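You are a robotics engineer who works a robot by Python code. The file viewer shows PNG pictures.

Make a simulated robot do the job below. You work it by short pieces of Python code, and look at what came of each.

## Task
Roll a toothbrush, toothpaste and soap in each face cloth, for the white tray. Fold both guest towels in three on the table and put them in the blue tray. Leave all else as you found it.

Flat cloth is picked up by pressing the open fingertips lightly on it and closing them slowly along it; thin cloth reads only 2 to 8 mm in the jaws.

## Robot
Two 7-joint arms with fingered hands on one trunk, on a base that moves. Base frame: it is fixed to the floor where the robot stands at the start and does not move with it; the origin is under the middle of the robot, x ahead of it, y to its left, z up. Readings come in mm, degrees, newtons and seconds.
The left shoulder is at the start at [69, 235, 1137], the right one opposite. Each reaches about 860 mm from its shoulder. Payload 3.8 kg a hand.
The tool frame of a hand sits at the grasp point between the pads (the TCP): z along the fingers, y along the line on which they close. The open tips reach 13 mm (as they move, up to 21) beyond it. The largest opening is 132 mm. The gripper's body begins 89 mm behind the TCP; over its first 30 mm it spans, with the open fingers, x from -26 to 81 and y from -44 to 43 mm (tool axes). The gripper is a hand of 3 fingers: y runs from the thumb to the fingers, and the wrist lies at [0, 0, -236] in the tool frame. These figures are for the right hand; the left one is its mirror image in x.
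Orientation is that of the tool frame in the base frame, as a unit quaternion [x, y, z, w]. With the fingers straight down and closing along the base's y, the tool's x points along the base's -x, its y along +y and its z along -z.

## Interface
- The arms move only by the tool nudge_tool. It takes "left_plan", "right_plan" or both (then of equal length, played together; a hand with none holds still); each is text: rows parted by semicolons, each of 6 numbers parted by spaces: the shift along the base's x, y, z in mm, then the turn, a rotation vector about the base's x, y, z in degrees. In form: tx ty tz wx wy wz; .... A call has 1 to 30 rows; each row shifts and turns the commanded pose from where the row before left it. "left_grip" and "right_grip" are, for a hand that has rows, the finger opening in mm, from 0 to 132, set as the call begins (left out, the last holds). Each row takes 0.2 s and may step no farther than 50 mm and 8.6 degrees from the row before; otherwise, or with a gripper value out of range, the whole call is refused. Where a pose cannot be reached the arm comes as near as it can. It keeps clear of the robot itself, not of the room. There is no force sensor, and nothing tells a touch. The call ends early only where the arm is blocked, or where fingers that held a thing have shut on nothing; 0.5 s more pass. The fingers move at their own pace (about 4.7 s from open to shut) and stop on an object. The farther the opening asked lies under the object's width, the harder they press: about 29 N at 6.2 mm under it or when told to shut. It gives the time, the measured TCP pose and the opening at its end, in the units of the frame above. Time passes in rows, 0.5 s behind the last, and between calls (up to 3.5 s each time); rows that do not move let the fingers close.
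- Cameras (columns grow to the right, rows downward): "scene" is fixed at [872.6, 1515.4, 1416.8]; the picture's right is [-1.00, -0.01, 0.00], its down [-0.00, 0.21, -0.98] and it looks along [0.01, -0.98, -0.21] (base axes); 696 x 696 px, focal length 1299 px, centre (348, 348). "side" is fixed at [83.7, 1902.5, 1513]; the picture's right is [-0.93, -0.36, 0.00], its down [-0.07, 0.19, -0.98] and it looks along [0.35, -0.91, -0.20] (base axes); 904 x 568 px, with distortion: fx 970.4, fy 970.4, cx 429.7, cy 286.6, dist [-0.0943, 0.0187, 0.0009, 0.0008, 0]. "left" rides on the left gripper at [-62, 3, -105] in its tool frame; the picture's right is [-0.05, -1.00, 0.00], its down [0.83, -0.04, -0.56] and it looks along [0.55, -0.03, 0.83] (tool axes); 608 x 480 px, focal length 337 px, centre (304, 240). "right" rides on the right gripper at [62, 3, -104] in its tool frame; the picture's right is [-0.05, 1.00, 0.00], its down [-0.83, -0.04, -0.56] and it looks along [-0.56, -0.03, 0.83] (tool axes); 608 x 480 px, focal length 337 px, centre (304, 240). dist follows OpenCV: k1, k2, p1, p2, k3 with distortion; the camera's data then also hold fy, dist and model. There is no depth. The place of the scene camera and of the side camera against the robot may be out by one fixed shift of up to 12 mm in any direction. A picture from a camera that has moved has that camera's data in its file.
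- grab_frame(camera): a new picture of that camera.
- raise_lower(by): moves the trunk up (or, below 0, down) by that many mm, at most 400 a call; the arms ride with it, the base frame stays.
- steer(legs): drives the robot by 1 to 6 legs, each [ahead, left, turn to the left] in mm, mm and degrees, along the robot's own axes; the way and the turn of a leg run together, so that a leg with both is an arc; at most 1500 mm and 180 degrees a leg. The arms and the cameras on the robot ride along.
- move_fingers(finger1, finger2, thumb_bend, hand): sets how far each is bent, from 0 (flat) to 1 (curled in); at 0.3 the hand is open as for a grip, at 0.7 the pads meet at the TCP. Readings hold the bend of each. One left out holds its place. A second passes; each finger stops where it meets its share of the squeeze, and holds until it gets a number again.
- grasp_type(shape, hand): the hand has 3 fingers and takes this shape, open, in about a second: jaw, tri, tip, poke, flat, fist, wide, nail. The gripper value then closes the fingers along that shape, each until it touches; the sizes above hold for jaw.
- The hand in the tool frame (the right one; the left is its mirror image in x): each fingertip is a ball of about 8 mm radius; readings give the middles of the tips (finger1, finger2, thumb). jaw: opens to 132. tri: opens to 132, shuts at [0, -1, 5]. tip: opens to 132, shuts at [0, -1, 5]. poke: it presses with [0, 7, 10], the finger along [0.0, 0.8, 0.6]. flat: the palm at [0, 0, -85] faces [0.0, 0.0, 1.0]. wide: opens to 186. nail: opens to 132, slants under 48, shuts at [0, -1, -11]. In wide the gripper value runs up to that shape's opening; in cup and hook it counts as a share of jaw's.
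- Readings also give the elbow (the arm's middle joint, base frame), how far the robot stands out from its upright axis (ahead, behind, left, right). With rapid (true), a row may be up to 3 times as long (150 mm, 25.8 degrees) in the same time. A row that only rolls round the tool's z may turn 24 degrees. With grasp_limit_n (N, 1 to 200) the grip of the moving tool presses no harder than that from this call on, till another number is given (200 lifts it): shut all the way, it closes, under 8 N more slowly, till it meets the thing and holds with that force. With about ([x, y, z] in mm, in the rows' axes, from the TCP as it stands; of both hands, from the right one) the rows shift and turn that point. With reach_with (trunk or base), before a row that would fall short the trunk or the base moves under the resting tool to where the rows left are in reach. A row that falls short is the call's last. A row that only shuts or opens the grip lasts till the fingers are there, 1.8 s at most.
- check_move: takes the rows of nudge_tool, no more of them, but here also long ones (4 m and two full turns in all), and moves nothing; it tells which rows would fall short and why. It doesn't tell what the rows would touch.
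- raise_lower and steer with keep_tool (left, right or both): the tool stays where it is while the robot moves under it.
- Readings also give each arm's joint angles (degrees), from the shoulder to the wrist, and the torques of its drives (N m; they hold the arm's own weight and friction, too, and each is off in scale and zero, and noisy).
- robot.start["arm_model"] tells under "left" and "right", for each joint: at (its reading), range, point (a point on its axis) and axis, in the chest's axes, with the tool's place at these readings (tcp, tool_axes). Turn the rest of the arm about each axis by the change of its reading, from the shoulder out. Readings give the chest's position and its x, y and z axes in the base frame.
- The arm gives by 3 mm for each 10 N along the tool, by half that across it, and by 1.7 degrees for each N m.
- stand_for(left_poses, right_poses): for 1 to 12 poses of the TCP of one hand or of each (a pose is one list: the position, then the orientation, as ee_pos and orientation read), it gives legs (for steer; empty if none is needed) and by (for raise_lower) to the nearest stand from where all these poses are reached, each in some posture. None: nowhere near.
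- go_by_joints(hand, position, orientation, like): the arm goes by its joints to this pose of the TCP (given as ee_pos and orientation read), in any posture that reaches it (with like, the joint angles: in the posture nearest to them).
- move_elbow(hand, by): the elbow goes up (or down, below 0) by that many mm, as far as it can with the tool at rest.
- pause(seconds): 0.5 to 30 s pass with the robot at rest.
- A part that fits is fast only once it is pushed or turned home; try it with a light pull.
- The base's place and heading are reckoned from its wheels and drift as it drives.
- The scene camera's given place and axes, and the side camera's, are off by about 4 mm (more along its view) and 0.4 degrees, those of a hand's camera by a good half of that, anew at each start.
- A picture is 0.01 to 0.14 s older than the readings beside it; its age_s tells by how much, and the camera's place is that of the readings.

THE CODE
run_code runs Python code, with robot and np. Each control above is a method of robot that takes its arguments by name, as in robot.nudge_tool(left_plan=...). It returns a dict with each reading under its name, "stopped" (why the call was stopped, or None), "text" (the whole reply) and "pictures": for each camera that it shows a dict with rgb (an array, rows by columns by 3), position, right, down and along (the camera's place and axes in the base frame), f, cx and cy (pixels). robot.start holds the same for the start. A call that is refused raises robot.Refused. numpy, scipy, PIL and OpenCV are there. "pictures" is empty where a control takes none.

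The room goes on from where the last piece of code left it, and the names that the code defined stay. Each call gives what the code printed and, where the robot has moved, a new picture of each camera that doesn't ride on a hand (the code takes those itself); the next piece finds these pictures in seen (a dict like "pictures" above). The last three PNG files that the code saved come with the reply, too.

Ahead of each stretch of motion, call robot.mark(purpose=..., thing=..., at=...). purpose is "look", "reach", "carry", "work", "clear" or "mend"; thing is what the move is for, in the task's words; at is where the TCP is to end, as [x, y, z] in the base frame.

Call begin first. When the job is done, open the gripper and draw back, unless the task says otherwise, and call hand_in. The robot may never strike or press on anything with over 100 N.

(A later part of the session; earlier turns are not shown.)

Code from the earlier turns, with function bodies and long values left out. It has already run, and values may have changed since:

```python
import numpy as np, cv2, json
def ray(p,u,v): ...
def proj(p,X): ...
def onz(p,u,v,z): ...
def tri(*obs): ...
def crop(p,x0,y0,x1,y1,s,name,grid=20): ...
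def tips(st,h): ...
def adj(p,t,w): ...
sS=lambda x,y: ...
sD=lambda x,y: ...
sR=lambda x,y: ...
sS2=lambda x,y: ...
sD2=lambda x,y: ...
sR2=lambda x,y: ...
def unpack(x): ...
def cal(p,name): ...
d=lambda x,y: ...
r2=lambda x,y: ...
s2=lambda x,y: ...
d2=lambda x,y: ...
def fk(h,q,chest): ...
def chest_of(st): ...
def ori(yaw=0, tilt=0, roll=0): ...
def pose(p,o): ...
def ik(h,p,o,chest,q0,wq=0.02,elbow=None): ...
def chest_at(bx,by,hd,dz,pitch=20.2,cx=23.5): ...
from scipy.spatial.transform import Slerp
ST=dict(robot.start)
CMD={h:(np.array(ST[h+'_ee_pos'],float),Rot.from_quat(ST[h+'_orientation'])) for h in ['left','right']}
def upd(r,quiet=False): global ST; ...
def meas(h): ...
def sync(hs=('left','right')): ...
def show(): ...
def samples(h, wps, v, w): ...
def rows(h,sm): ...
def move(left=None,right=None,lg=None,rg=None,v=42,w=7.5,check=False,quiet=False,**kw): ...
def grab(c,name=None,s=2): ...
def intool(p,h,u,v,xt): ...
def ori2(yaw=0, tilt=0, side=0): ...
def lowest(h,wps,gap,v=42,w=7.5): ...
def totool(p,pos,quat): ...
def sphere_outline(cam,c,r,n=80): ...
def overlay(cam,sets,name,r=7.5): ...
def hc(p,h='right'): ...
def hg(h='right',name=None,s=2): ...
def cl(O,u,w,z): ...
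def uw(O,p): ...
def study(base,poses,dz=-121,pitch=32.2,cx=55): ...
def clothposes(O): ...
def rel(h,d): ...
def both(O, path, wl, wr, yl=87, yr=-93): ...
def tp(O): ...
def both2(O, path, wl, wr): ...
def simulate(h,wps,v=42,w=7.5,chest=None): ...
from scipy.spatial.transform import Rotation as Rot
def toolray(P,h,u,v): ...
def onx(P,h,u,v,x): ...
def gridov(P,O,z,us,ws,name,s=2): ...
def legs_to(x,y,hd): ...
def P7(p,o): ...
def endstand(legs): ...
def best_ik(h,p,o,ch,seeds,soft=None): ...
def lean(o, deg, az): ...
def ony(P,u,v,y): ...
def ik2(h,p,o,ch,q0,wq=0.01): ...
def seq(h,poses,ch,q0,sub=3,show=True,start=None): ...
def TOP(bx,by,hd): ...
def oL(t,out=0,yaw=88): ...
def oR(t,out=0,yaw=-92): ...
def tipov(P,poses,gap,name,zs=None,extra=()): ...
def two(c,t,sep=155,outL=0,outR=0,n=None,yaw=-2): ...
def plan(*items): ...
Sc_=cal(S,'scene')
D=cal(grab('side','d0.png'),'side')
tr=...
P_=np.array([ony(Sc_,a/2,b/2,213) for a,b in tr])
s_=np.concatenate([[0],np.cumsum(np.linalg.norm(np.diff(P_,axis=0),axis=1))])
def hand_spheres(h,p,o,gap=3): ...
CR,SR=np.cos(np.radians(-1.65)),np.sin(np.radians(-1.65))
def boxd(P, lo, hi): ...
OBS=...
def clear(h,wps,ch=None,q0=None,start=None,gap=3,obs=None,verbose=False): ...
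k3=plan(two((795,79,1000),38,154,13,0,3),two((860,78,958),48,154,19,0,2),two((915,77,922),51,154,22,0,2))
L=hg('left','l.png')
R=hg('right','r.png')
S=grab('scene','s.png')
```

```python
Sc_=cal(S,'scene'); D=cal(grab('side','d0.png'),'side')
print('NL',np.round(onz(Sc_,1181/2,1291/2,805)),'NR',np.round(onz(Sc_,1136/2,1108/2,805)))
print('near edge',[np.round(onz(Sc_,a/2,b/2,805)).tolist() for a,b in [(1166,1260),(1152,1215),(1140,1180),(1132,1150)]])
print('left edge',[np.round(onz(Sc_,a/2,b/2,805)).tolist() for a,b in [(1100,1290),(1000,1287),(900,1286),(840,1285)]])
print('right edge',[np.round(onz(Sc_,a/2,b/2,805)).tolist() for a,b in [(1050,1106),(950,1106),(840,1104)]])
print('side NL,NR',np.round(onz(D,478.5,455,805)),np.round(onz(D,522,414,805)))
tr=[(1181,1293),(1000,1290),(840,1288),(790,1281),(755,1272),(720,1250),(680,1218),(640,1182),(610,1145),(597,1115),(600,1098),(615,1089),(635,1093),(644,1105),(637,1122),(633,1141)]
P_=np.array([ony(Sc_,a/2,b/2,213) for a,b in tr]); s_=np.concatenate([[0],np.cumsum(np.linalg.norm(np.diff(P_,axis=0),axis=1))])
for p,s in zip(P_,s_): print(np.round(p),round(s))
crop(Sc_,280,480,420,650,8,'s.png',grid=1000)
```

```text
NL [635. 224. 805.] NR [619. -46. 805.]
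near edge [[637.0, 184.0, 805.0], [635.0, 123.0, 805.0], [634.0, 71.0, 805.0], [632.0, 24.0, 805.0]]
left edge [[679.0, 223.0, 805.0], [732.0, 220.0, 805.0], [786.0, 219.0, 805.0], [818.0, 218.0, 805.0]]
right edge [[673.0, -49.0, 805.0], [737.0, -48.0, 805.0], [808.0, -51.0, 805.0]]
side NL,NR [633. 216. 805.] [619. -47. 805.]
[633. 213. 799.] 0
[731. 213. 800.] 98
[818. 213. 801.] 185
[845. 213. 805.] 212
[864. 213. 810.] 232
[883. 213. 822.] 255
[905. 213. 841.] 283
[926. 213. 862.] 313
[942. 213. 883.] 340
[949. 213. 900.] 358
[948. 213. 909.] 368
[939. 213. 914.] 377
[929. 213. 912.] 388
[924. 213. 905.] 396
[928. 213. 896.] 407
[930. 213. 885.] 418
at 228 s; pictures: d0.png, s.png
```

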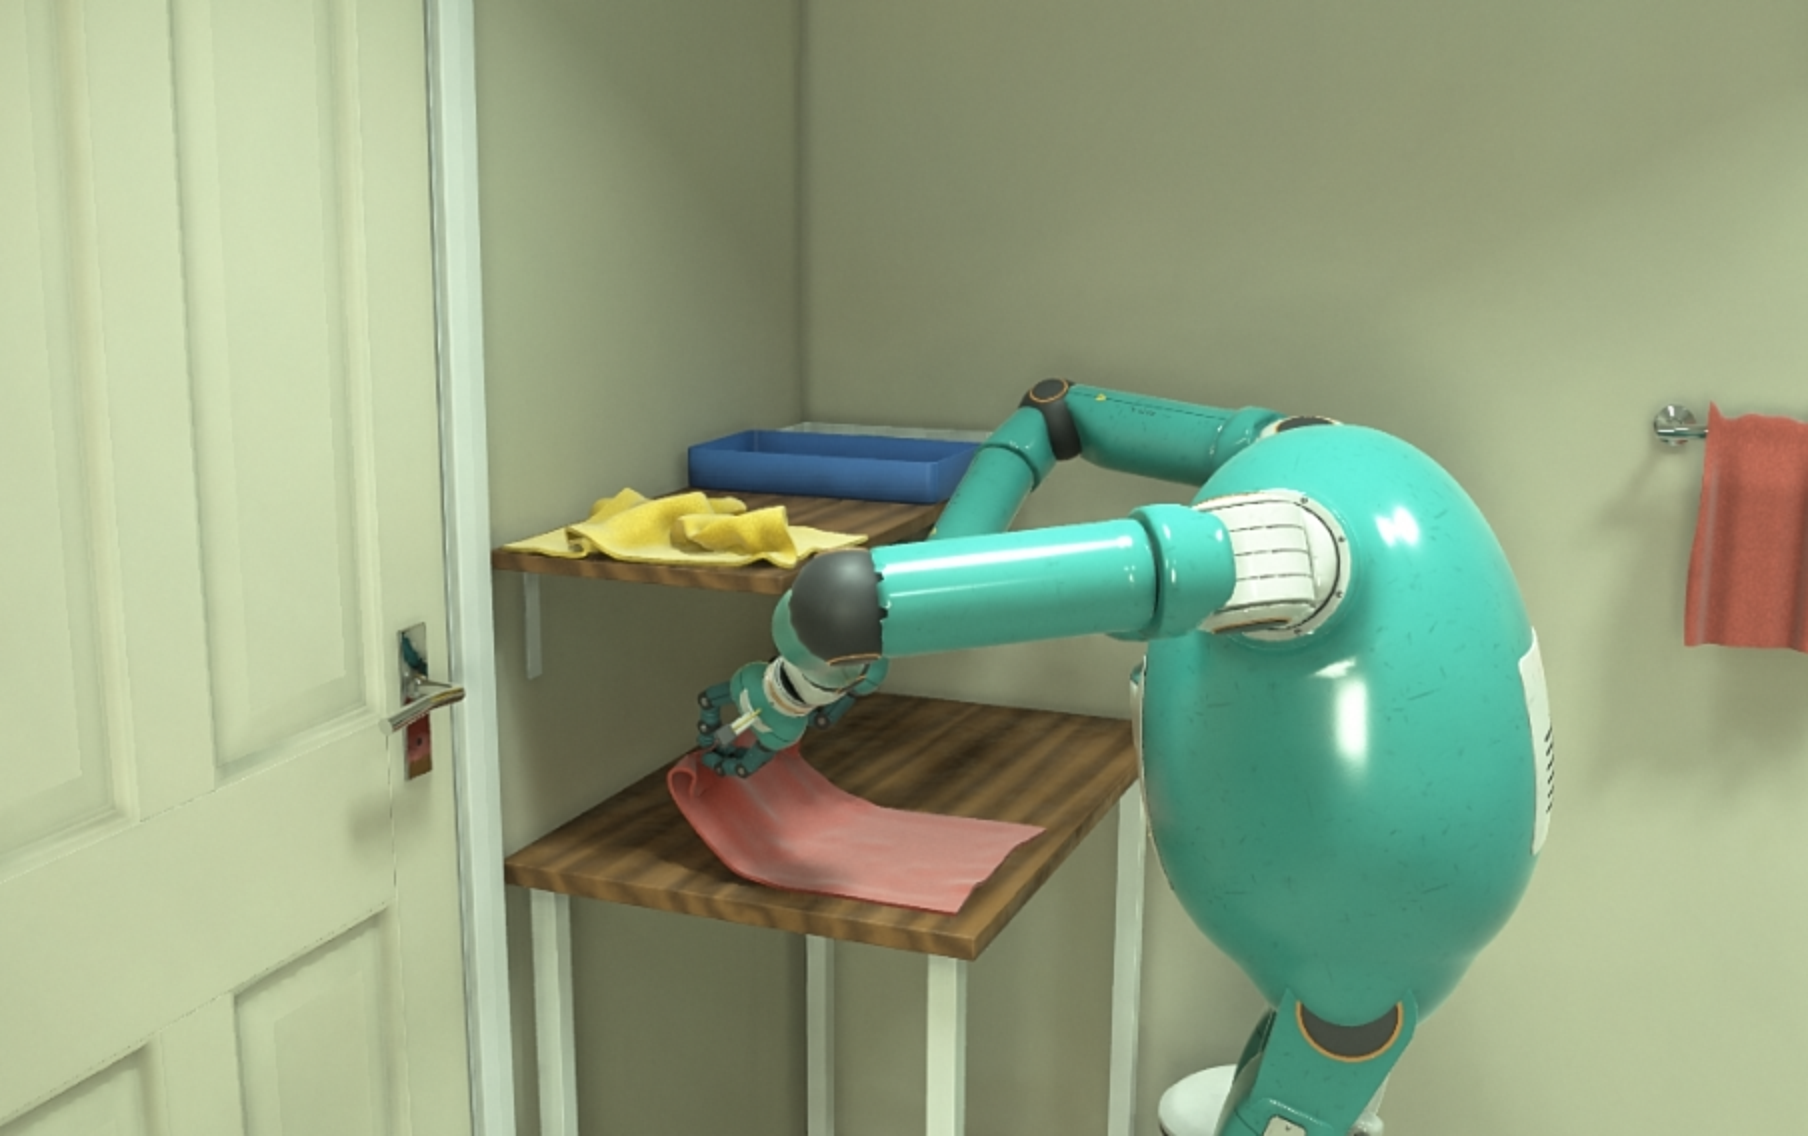

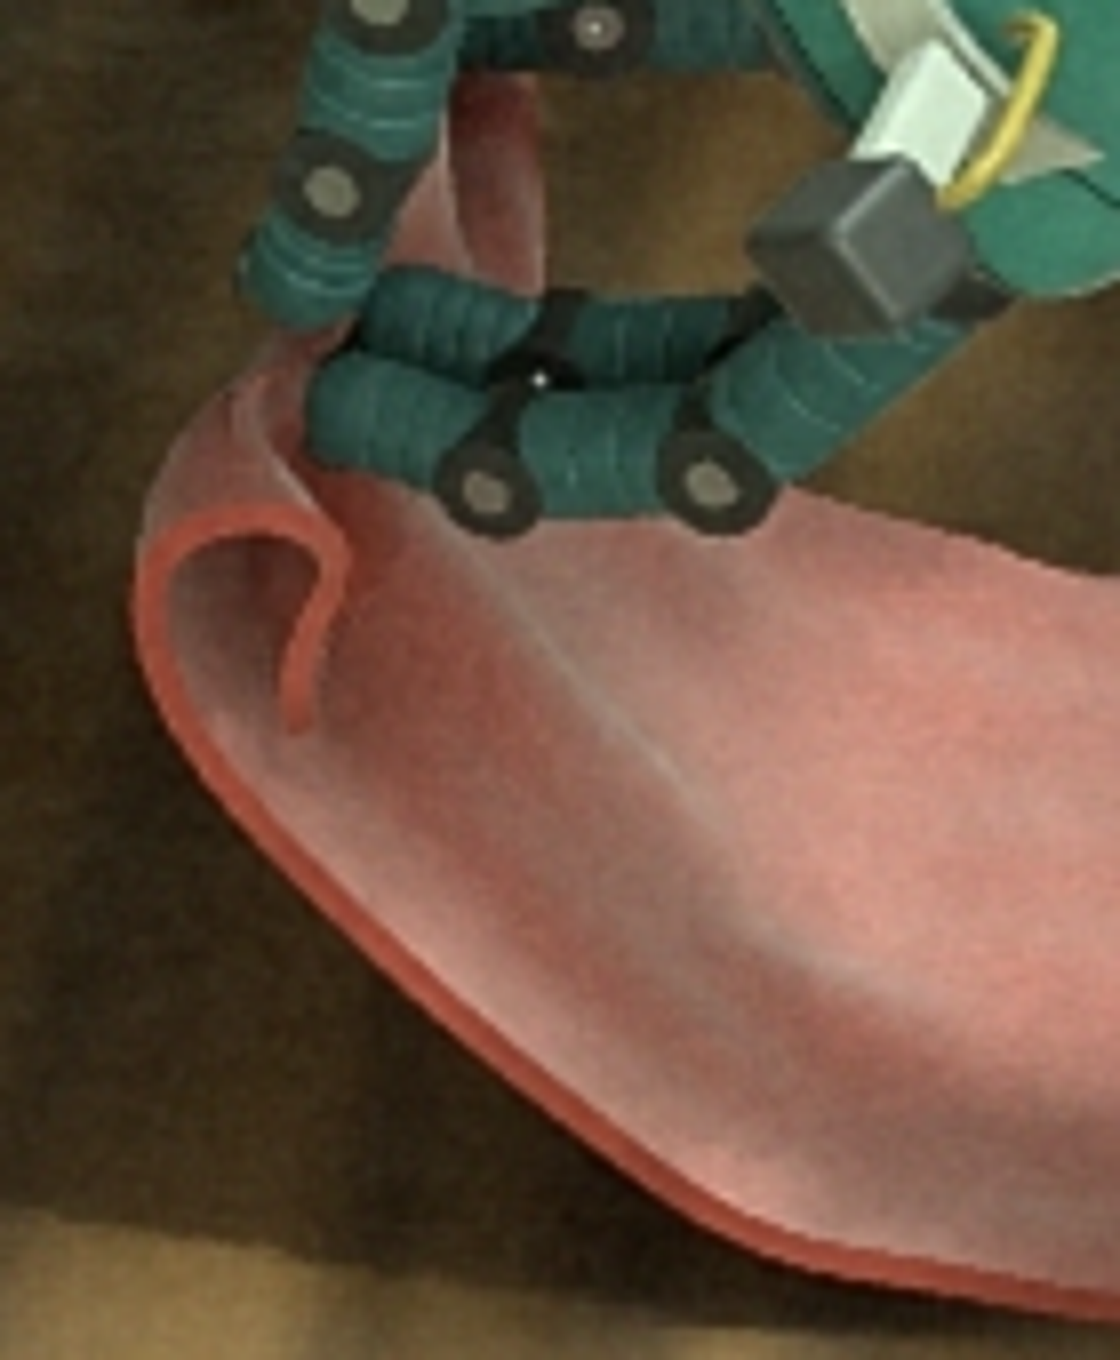

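```python
import inspect
Ps=cal(grab('scene'),'scene');Pd=cal(grab('side'),'side')
crop(Ps,150,200,600,696,3,'a.png')
PL=hg('left','l.png');PR=hg('right','r.png')
```

```text
at 228 s; pictures: a.png, l.png, r.png
```

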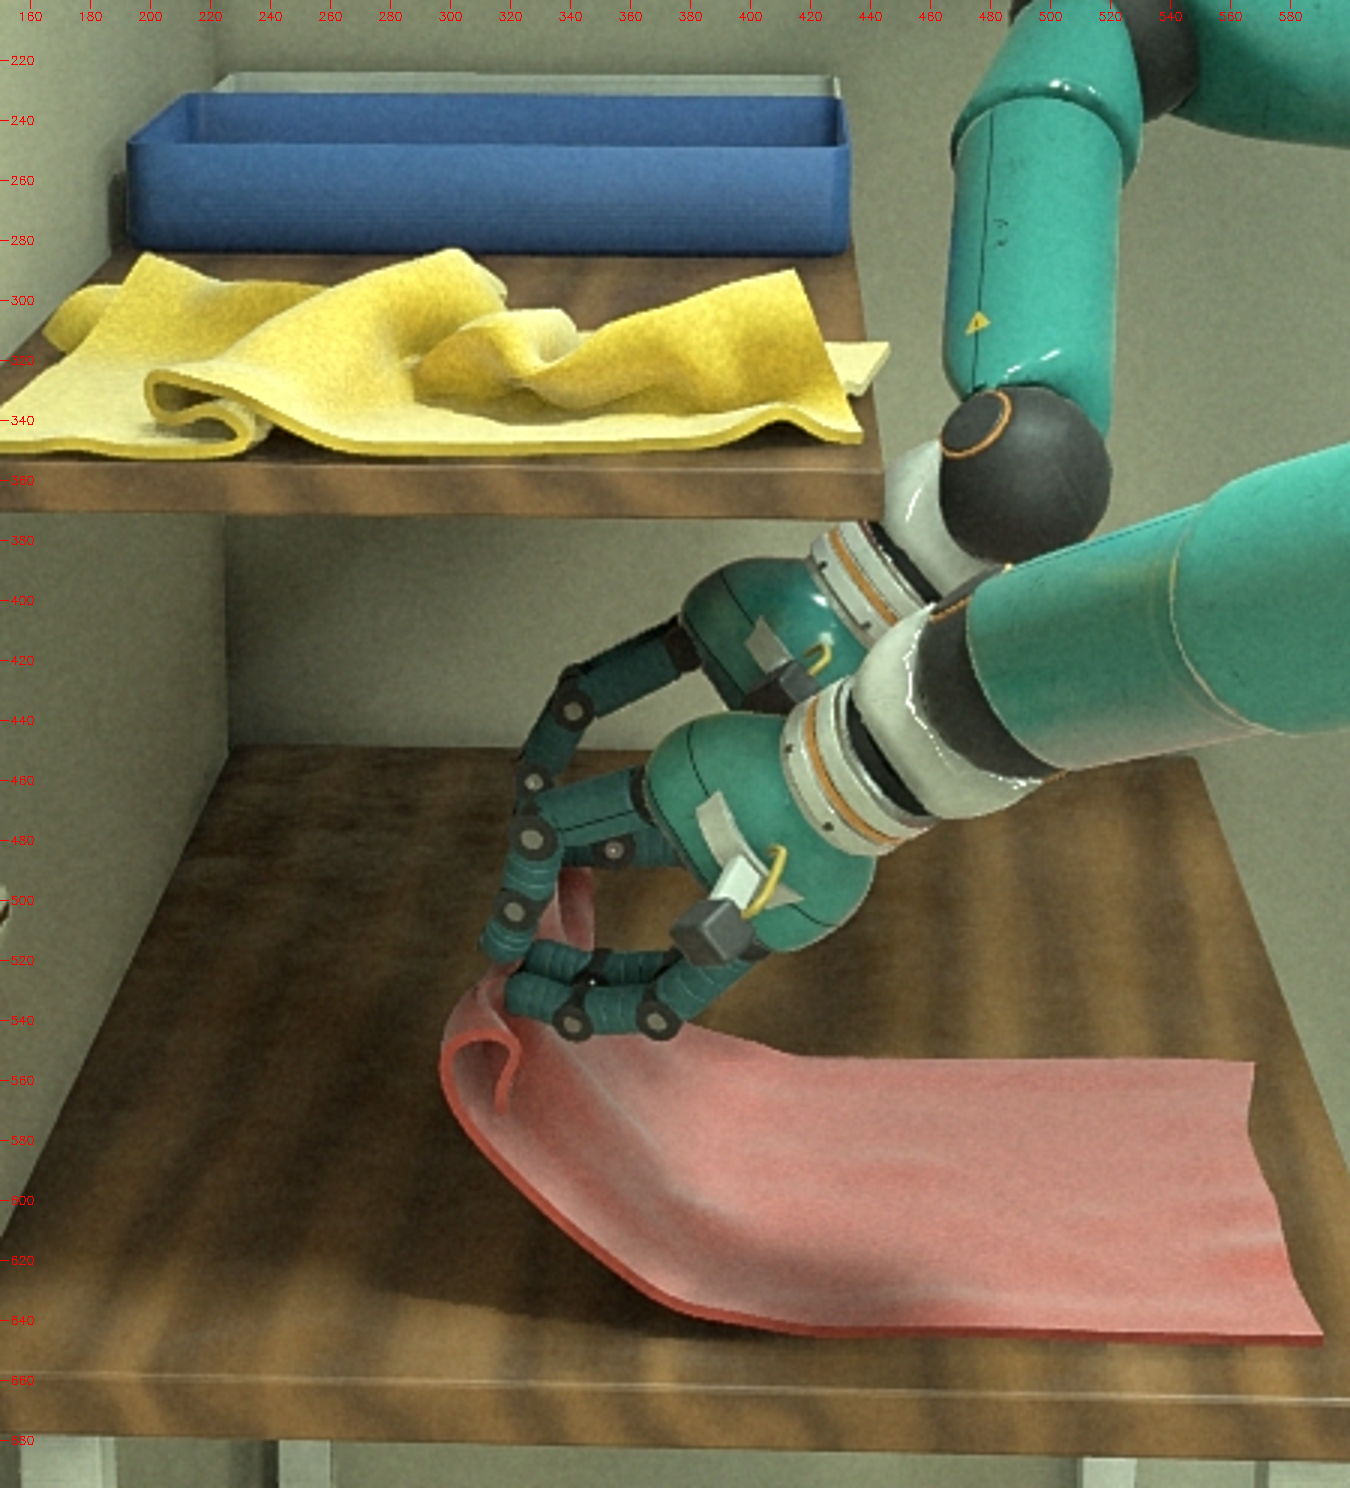

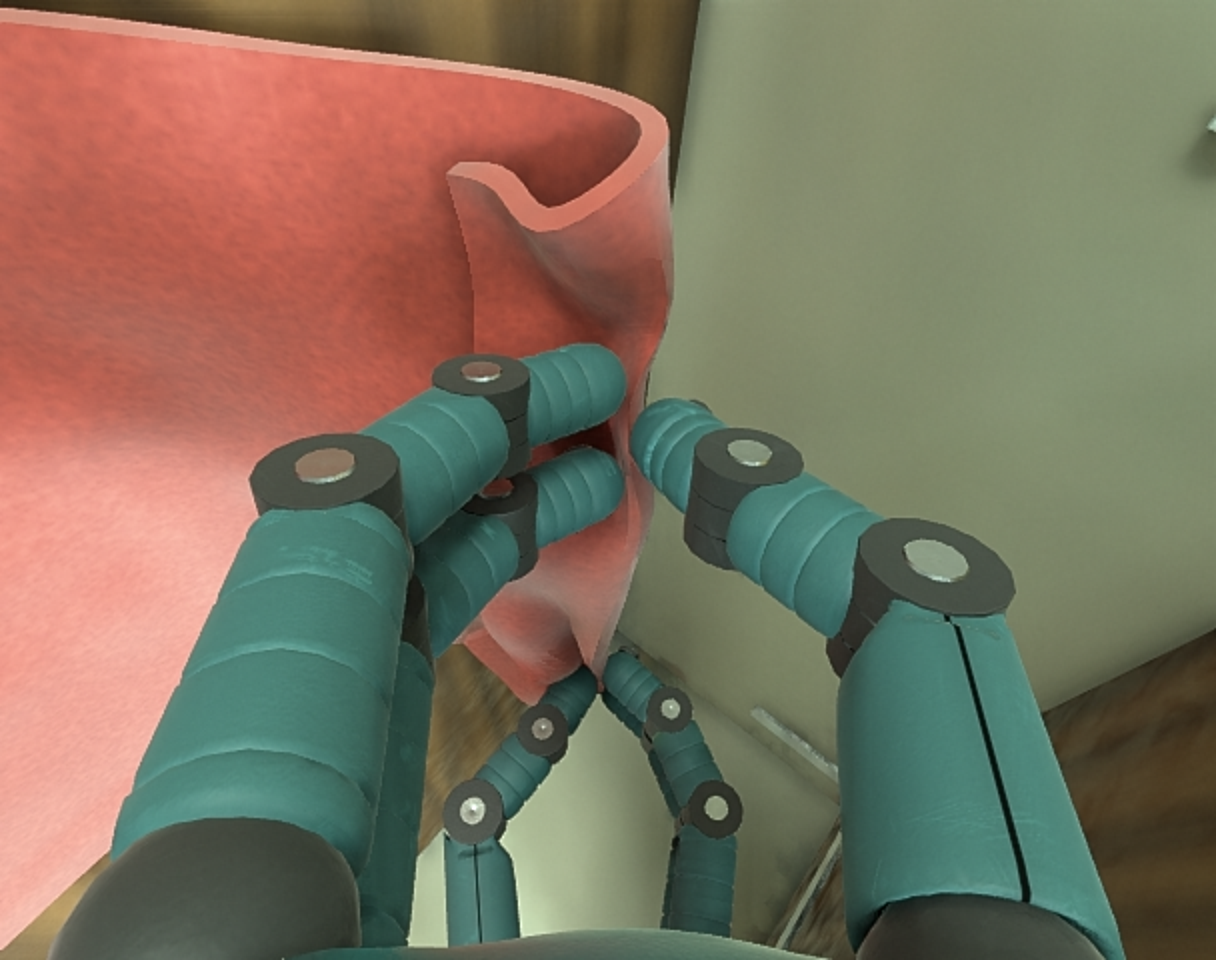

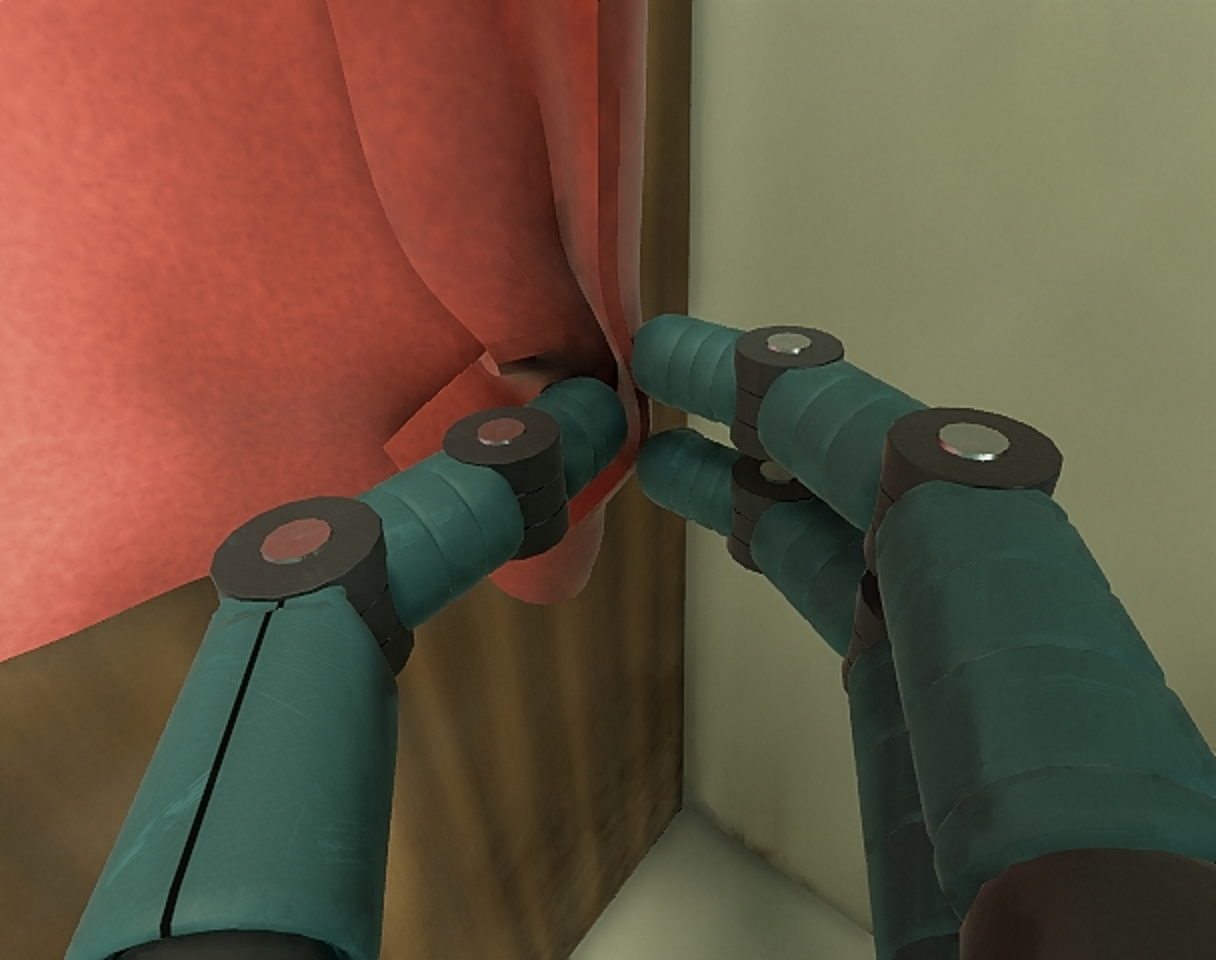

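```python
k=plan(two((893,78,908),44,154,19,0,2),two((862,79,890),34,154,13,0,2),two((830,80,873),24,154,8,0,2),two((802,80,860),14,154,4,0,2),two((815,80,826),15,154,4,0,2))
for h in ('left','right'): clear(h,k[h])
print(OBS)
# left edge profile
for uv in [(318,571),(322,552),(310,545),(298,556),(305,578),(340,612),(378,636),(420,643),(590,644)]:
    print(uv,np.round(ony(Ps,*uv,213)))
```

```text
l [896. 155. 908.] step 13/3.9 e 0.0 m 18 [  80.   47.  -83.  105. -146.   48.   87.] el [ 633.  504. 1147.] {'shelf': 34}
  l [865. 156. 890.] step 18/5.9 e 0.0 m 30 [  83.   45.  -85.  105. -134.   57.   86.] el [ 644.  487. 1160.] {'shelf': 30}
  l [833. 157. 873.] step 18/5.7 e 0.0 m 40 [  86.   42.  -85.  104. -122.   63.   84.] el [ 652.  469. 1165.] {'shelf': 26}
  l [805. 157. 860.] step 15/5.4 e 0.0 m 44 [  87.   39.  -85.  100. -110.   69.   80.] el [ 659.  450. 1165.] {'shelf': 15, 'table': 43}
  l [818. 157. 826.] step 18/0.5 e 0.0 m 49 [  84.   36.  -87.   95. -114.   65.   78.] el [ 659.  443. 1145.] {'shelf': 22, 'table': 9}
  r [890.   1. 908.] step 13/3.5 e 0.0 m 33 [  97.   49. -105.  111.   38.  -66.  109.] el [ 667. -244. 1230.] {'shelf': 35}
  r [859.   2. 890.] step 18/5.0 e 0.0 m 32 [  98.   50. -104.  112.   49.  -63.  104.] el [ 666. -246. 1234.] {'shelf': 31}
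  r [827.   3. 873.] step 18/5.0 e 0.0 m 33 [  98.   50. -103.  111.   61.  -61.   98.] el [ 666. -247. 1235.] {'shelf': 26}
  r [799.   3. 860.] step 15/5.0 e 0.0 m 35 [  97.   50. -102.  109.   73.  -61.   89.] el [ 666. -247. 1231.] {'shelf': 16, 'table': 44}
  r [812.   3. 826.] step 18/0.5 e 0.0 m 40 [  94.   47. -104.  104.   69.  -58.   90.] el [ 671. -239. 1208.] {'shelf': 22, 'table': 10}
{'shelf': ([0, -530, 1111], [335, 254, 1131]), 'table': ([-197, -530, 770], [335, 256, 801]), 'backwall': ([330, -600, 0], [400, 900, 2500]), 'rwall': ([-900, -600, 0], [400, -526, 2500])}
(318, 571) [928. 213. 884.]
(322, 552) [924. 213. 906.]
(310, 545) [937. 213. 914.]
(298, 556) [950. 213. 901.]
(305, 578) [942. 213. 876.]
(340, 612) [905. 213. 837.]
(378, 636) [864. 213. 810.]
(420, 643) [818. 213. 802.]
(590, 644) [634. 213. 802.]
at 228 s; pictures: none, as the robot has not moved
```

```python
robot.mark(purpose="work",thing="guest towel",at=[802,80,860])
k=plan(two((893,78,908),44,154,19,0,2),two((862,79,890),34,154,13,0,2),two((830,80,874),24,154,8,0,2),two((802,80,861),15,154,4,0,2))
r=move(**k)
Ps=cal(grab('scene'),'scene')
crop(Ps,280,400,620,680,4,'a.png')
PL=hg('left','l.png');PR=hg('right','r.png')
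```

```text
t 230.5 stopped None base [334.0, 110.1, 2.0] chest [318.5, 111.2, 1181.2]
left [804.3 156.5 860.7] err [-0.4 -0.5 -0.3] [ 0.   0.1 -0.2] gap 0.0 q [95.3, 38.7, -96.0, 100.9, -106.5, 60.4, 83.7] elb [663.9, 438.2, 1206.0]
right [799.7   3.4 860.9] err [ 0.4  0.4 -0.1] [0.1 0.  0.1] gap 0.0 q [97.3, 49.9, -102.3, 109.6, 72.0, -60.6, 90.7] elb [666.0, -247.8, 1231.0]
at 231 s; pictures: scene, side, a.png, l.png, r.png
```

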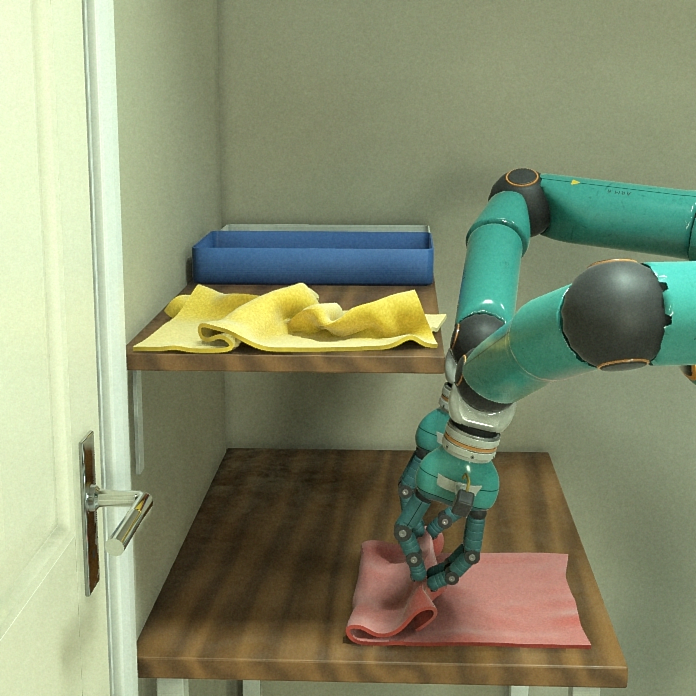

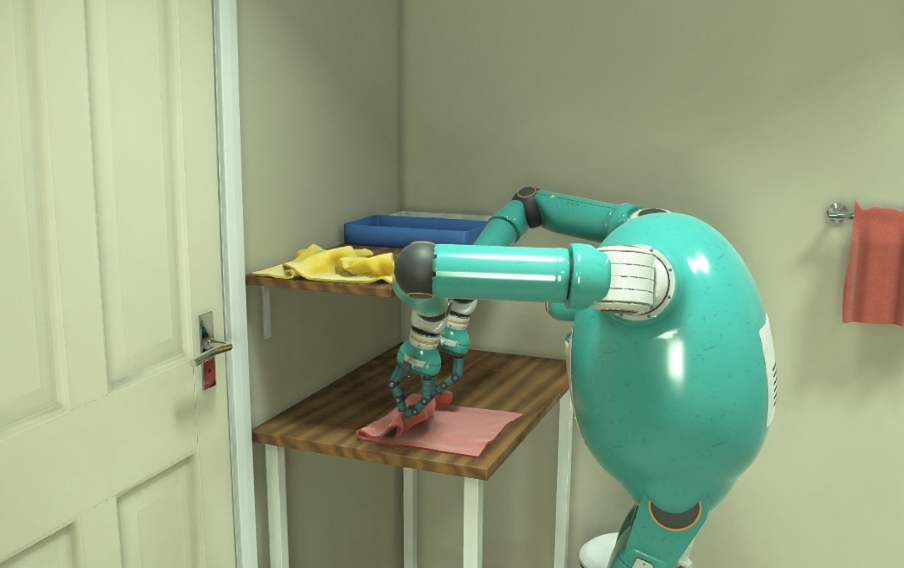

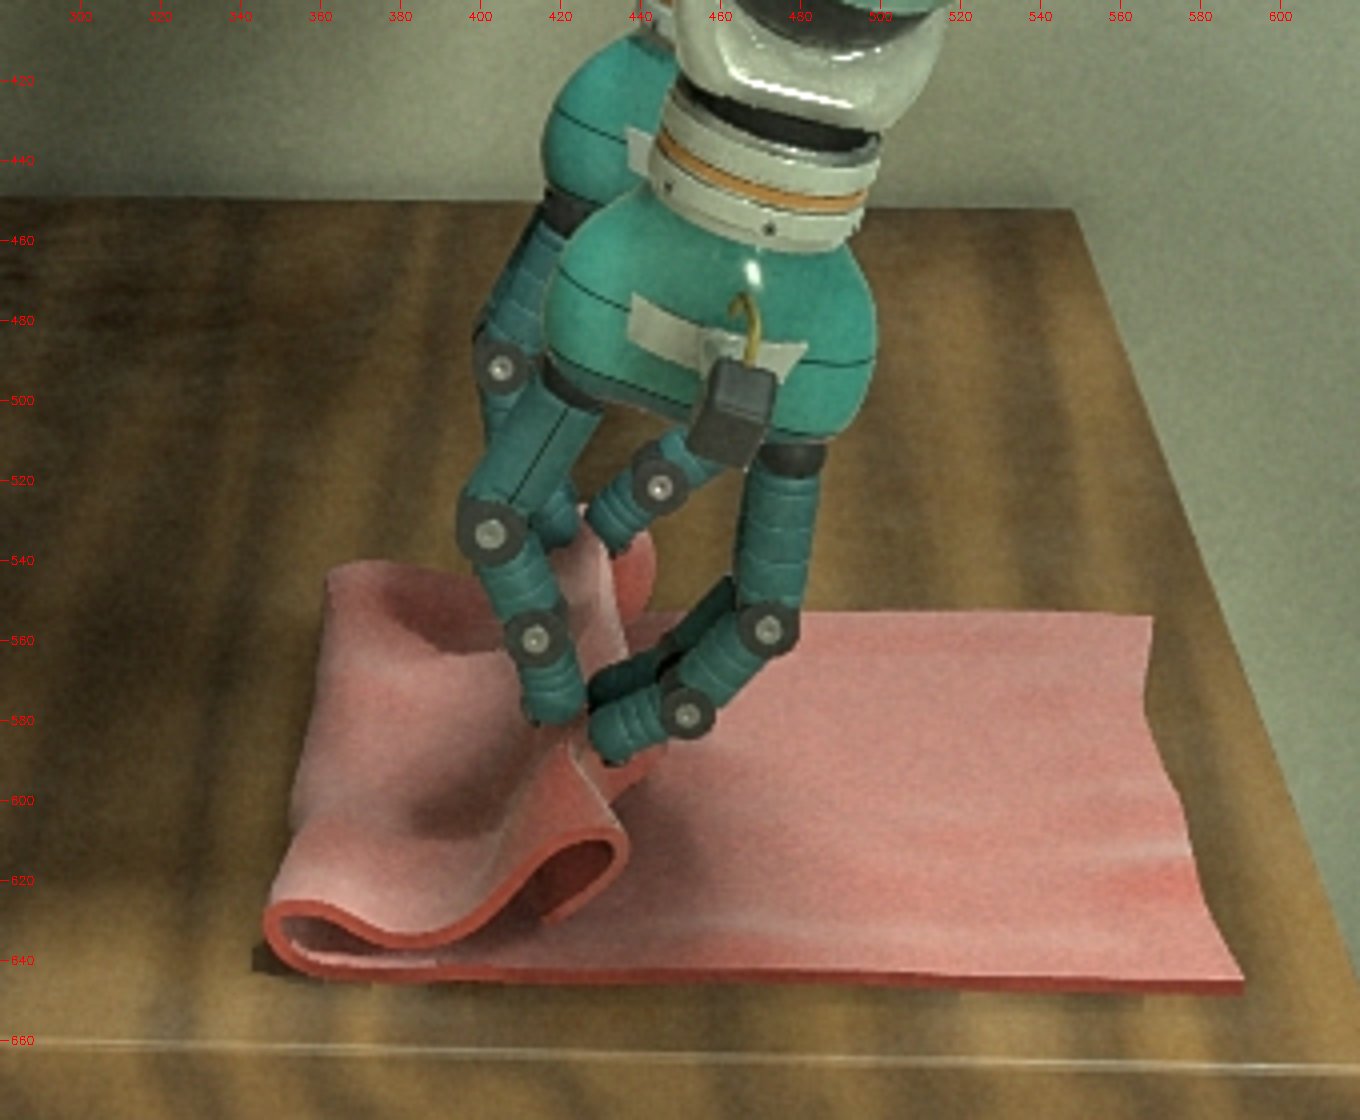

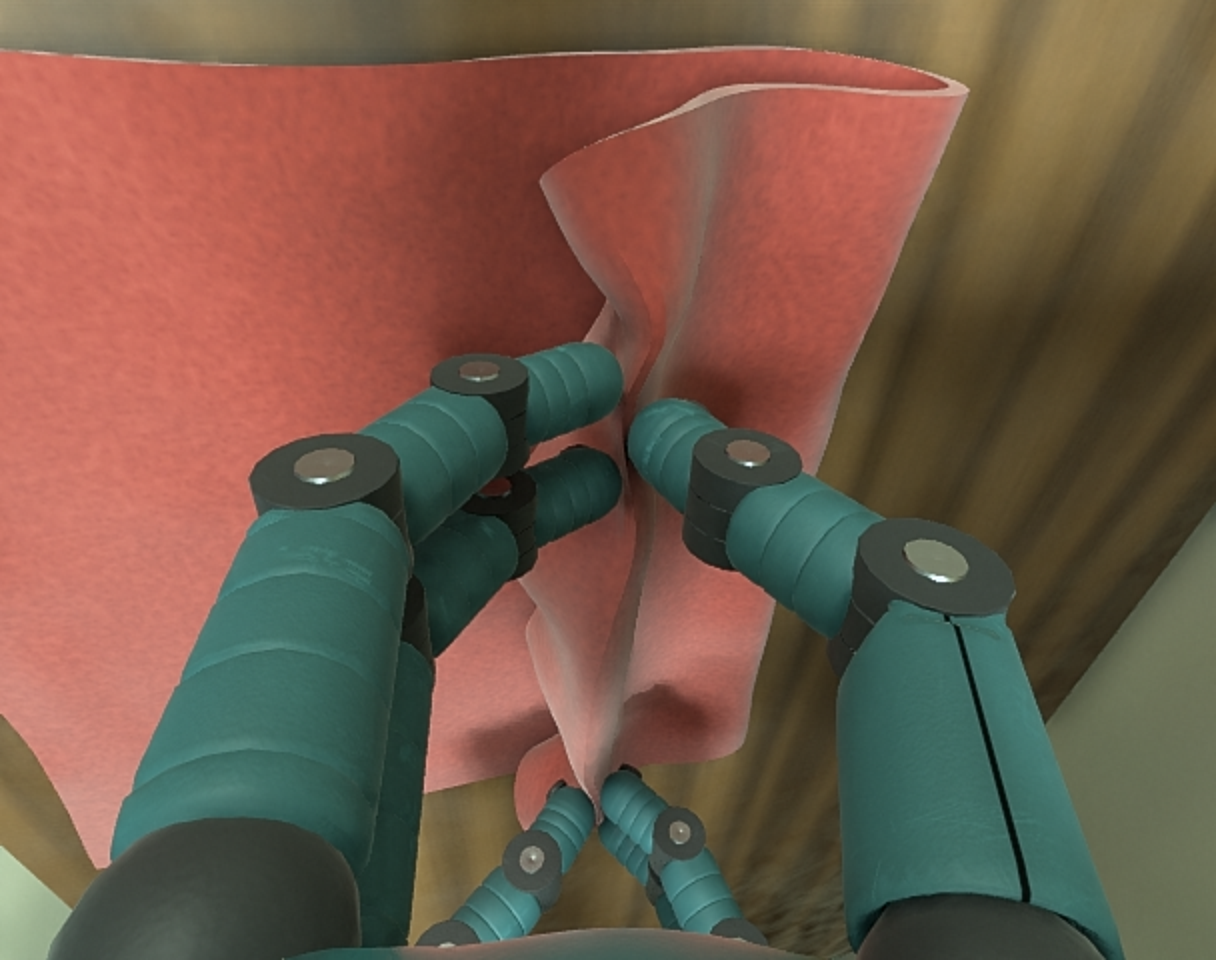

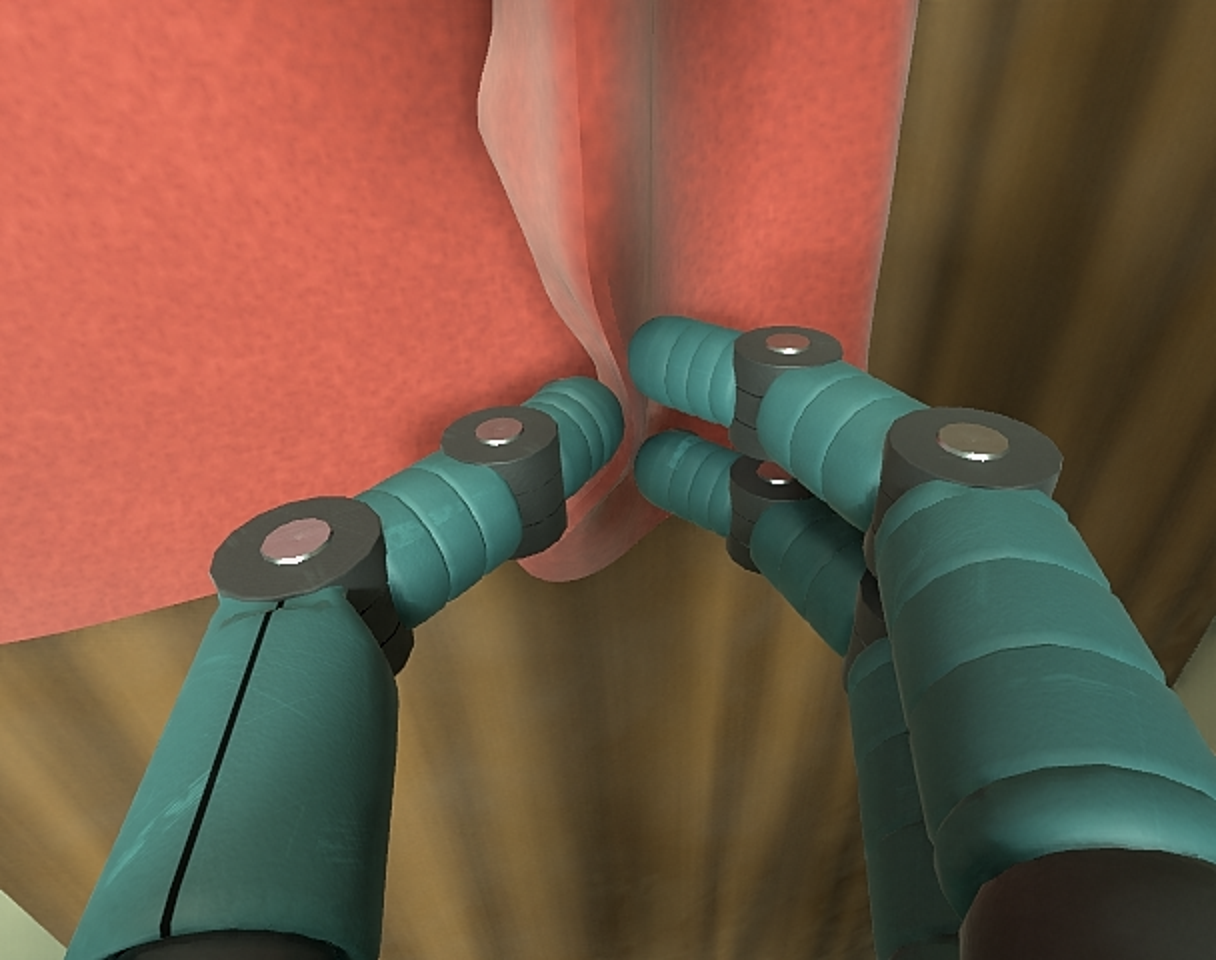

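```python
k=plan(two((815,80,856),16,154,3,0,1),two((828,80,847),18,154,2,0,1))
for h in ('left','right'): clear(h,k[h])
robot.mark(purpose="work",thing="guest towel",at=[828,80,847])
r=move(**k)
Ps=cal(grab('scene'),'scene')
crop(Ps,320,480,520,680,6,'a.png')
PL=hg('left','l.png');PR=hg('right','r.png')
```

```text
l [818. 157. 856.] step 14/1.4 e 0.0 m 46 [  95.   37.  -96.   98. -107.   60.   83.] el [ 666.  432. 1202.] {'shelf': 14, 'table': 39}
  l [831. 157. 847.] step 16/2.2 e 0.0 m 48 [  95.   36.  -97.   96. -110.   60.   84.] el [ 668.  424. 1196.] {'shelf': 17, 'table': 30}
  r [812.   3. 856.] step 14/1.0 e 0.0 m 37 [  97.   49. -103.  107.   71.  -60.   90.] el [ 668. -245. 1227.] {'shelf': 14, 'table': 40}
  r [825.   3. 847.] step 16/2.0 e 0.0 m 39 [  96.   48. -103.  105.   68.  -59.   91.] el [ 670. -241. 1220.] {'shelf': 18, 'table': 30}
t 231.5 stopped None base [334.0, 110.1, 2.0] chest [318.0, 111.3, 1181.6]
left [830.9 156.5 847. ] err [ 0.2 -0.5  0. ] [ 0.1  0.3 -0.2] gap 0.0 q [94.3, 35.5, -97.2, 95.1, -109.4, 60.0, 82.9] elb [668.0, 424.2, 1196.0]
right [825.6   3.4 847.4] err [0.3 0.4 0.4] [-0.2  0.1 -0.1] gap 0.0 q [96.1, 47.5, -103.7, 104.9, 68.6, -58.6, 90.6] elb [670.1, -238.1, 1222.0]
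at 231 s; pictures: scene, side, a.png, l.png, r.png
```

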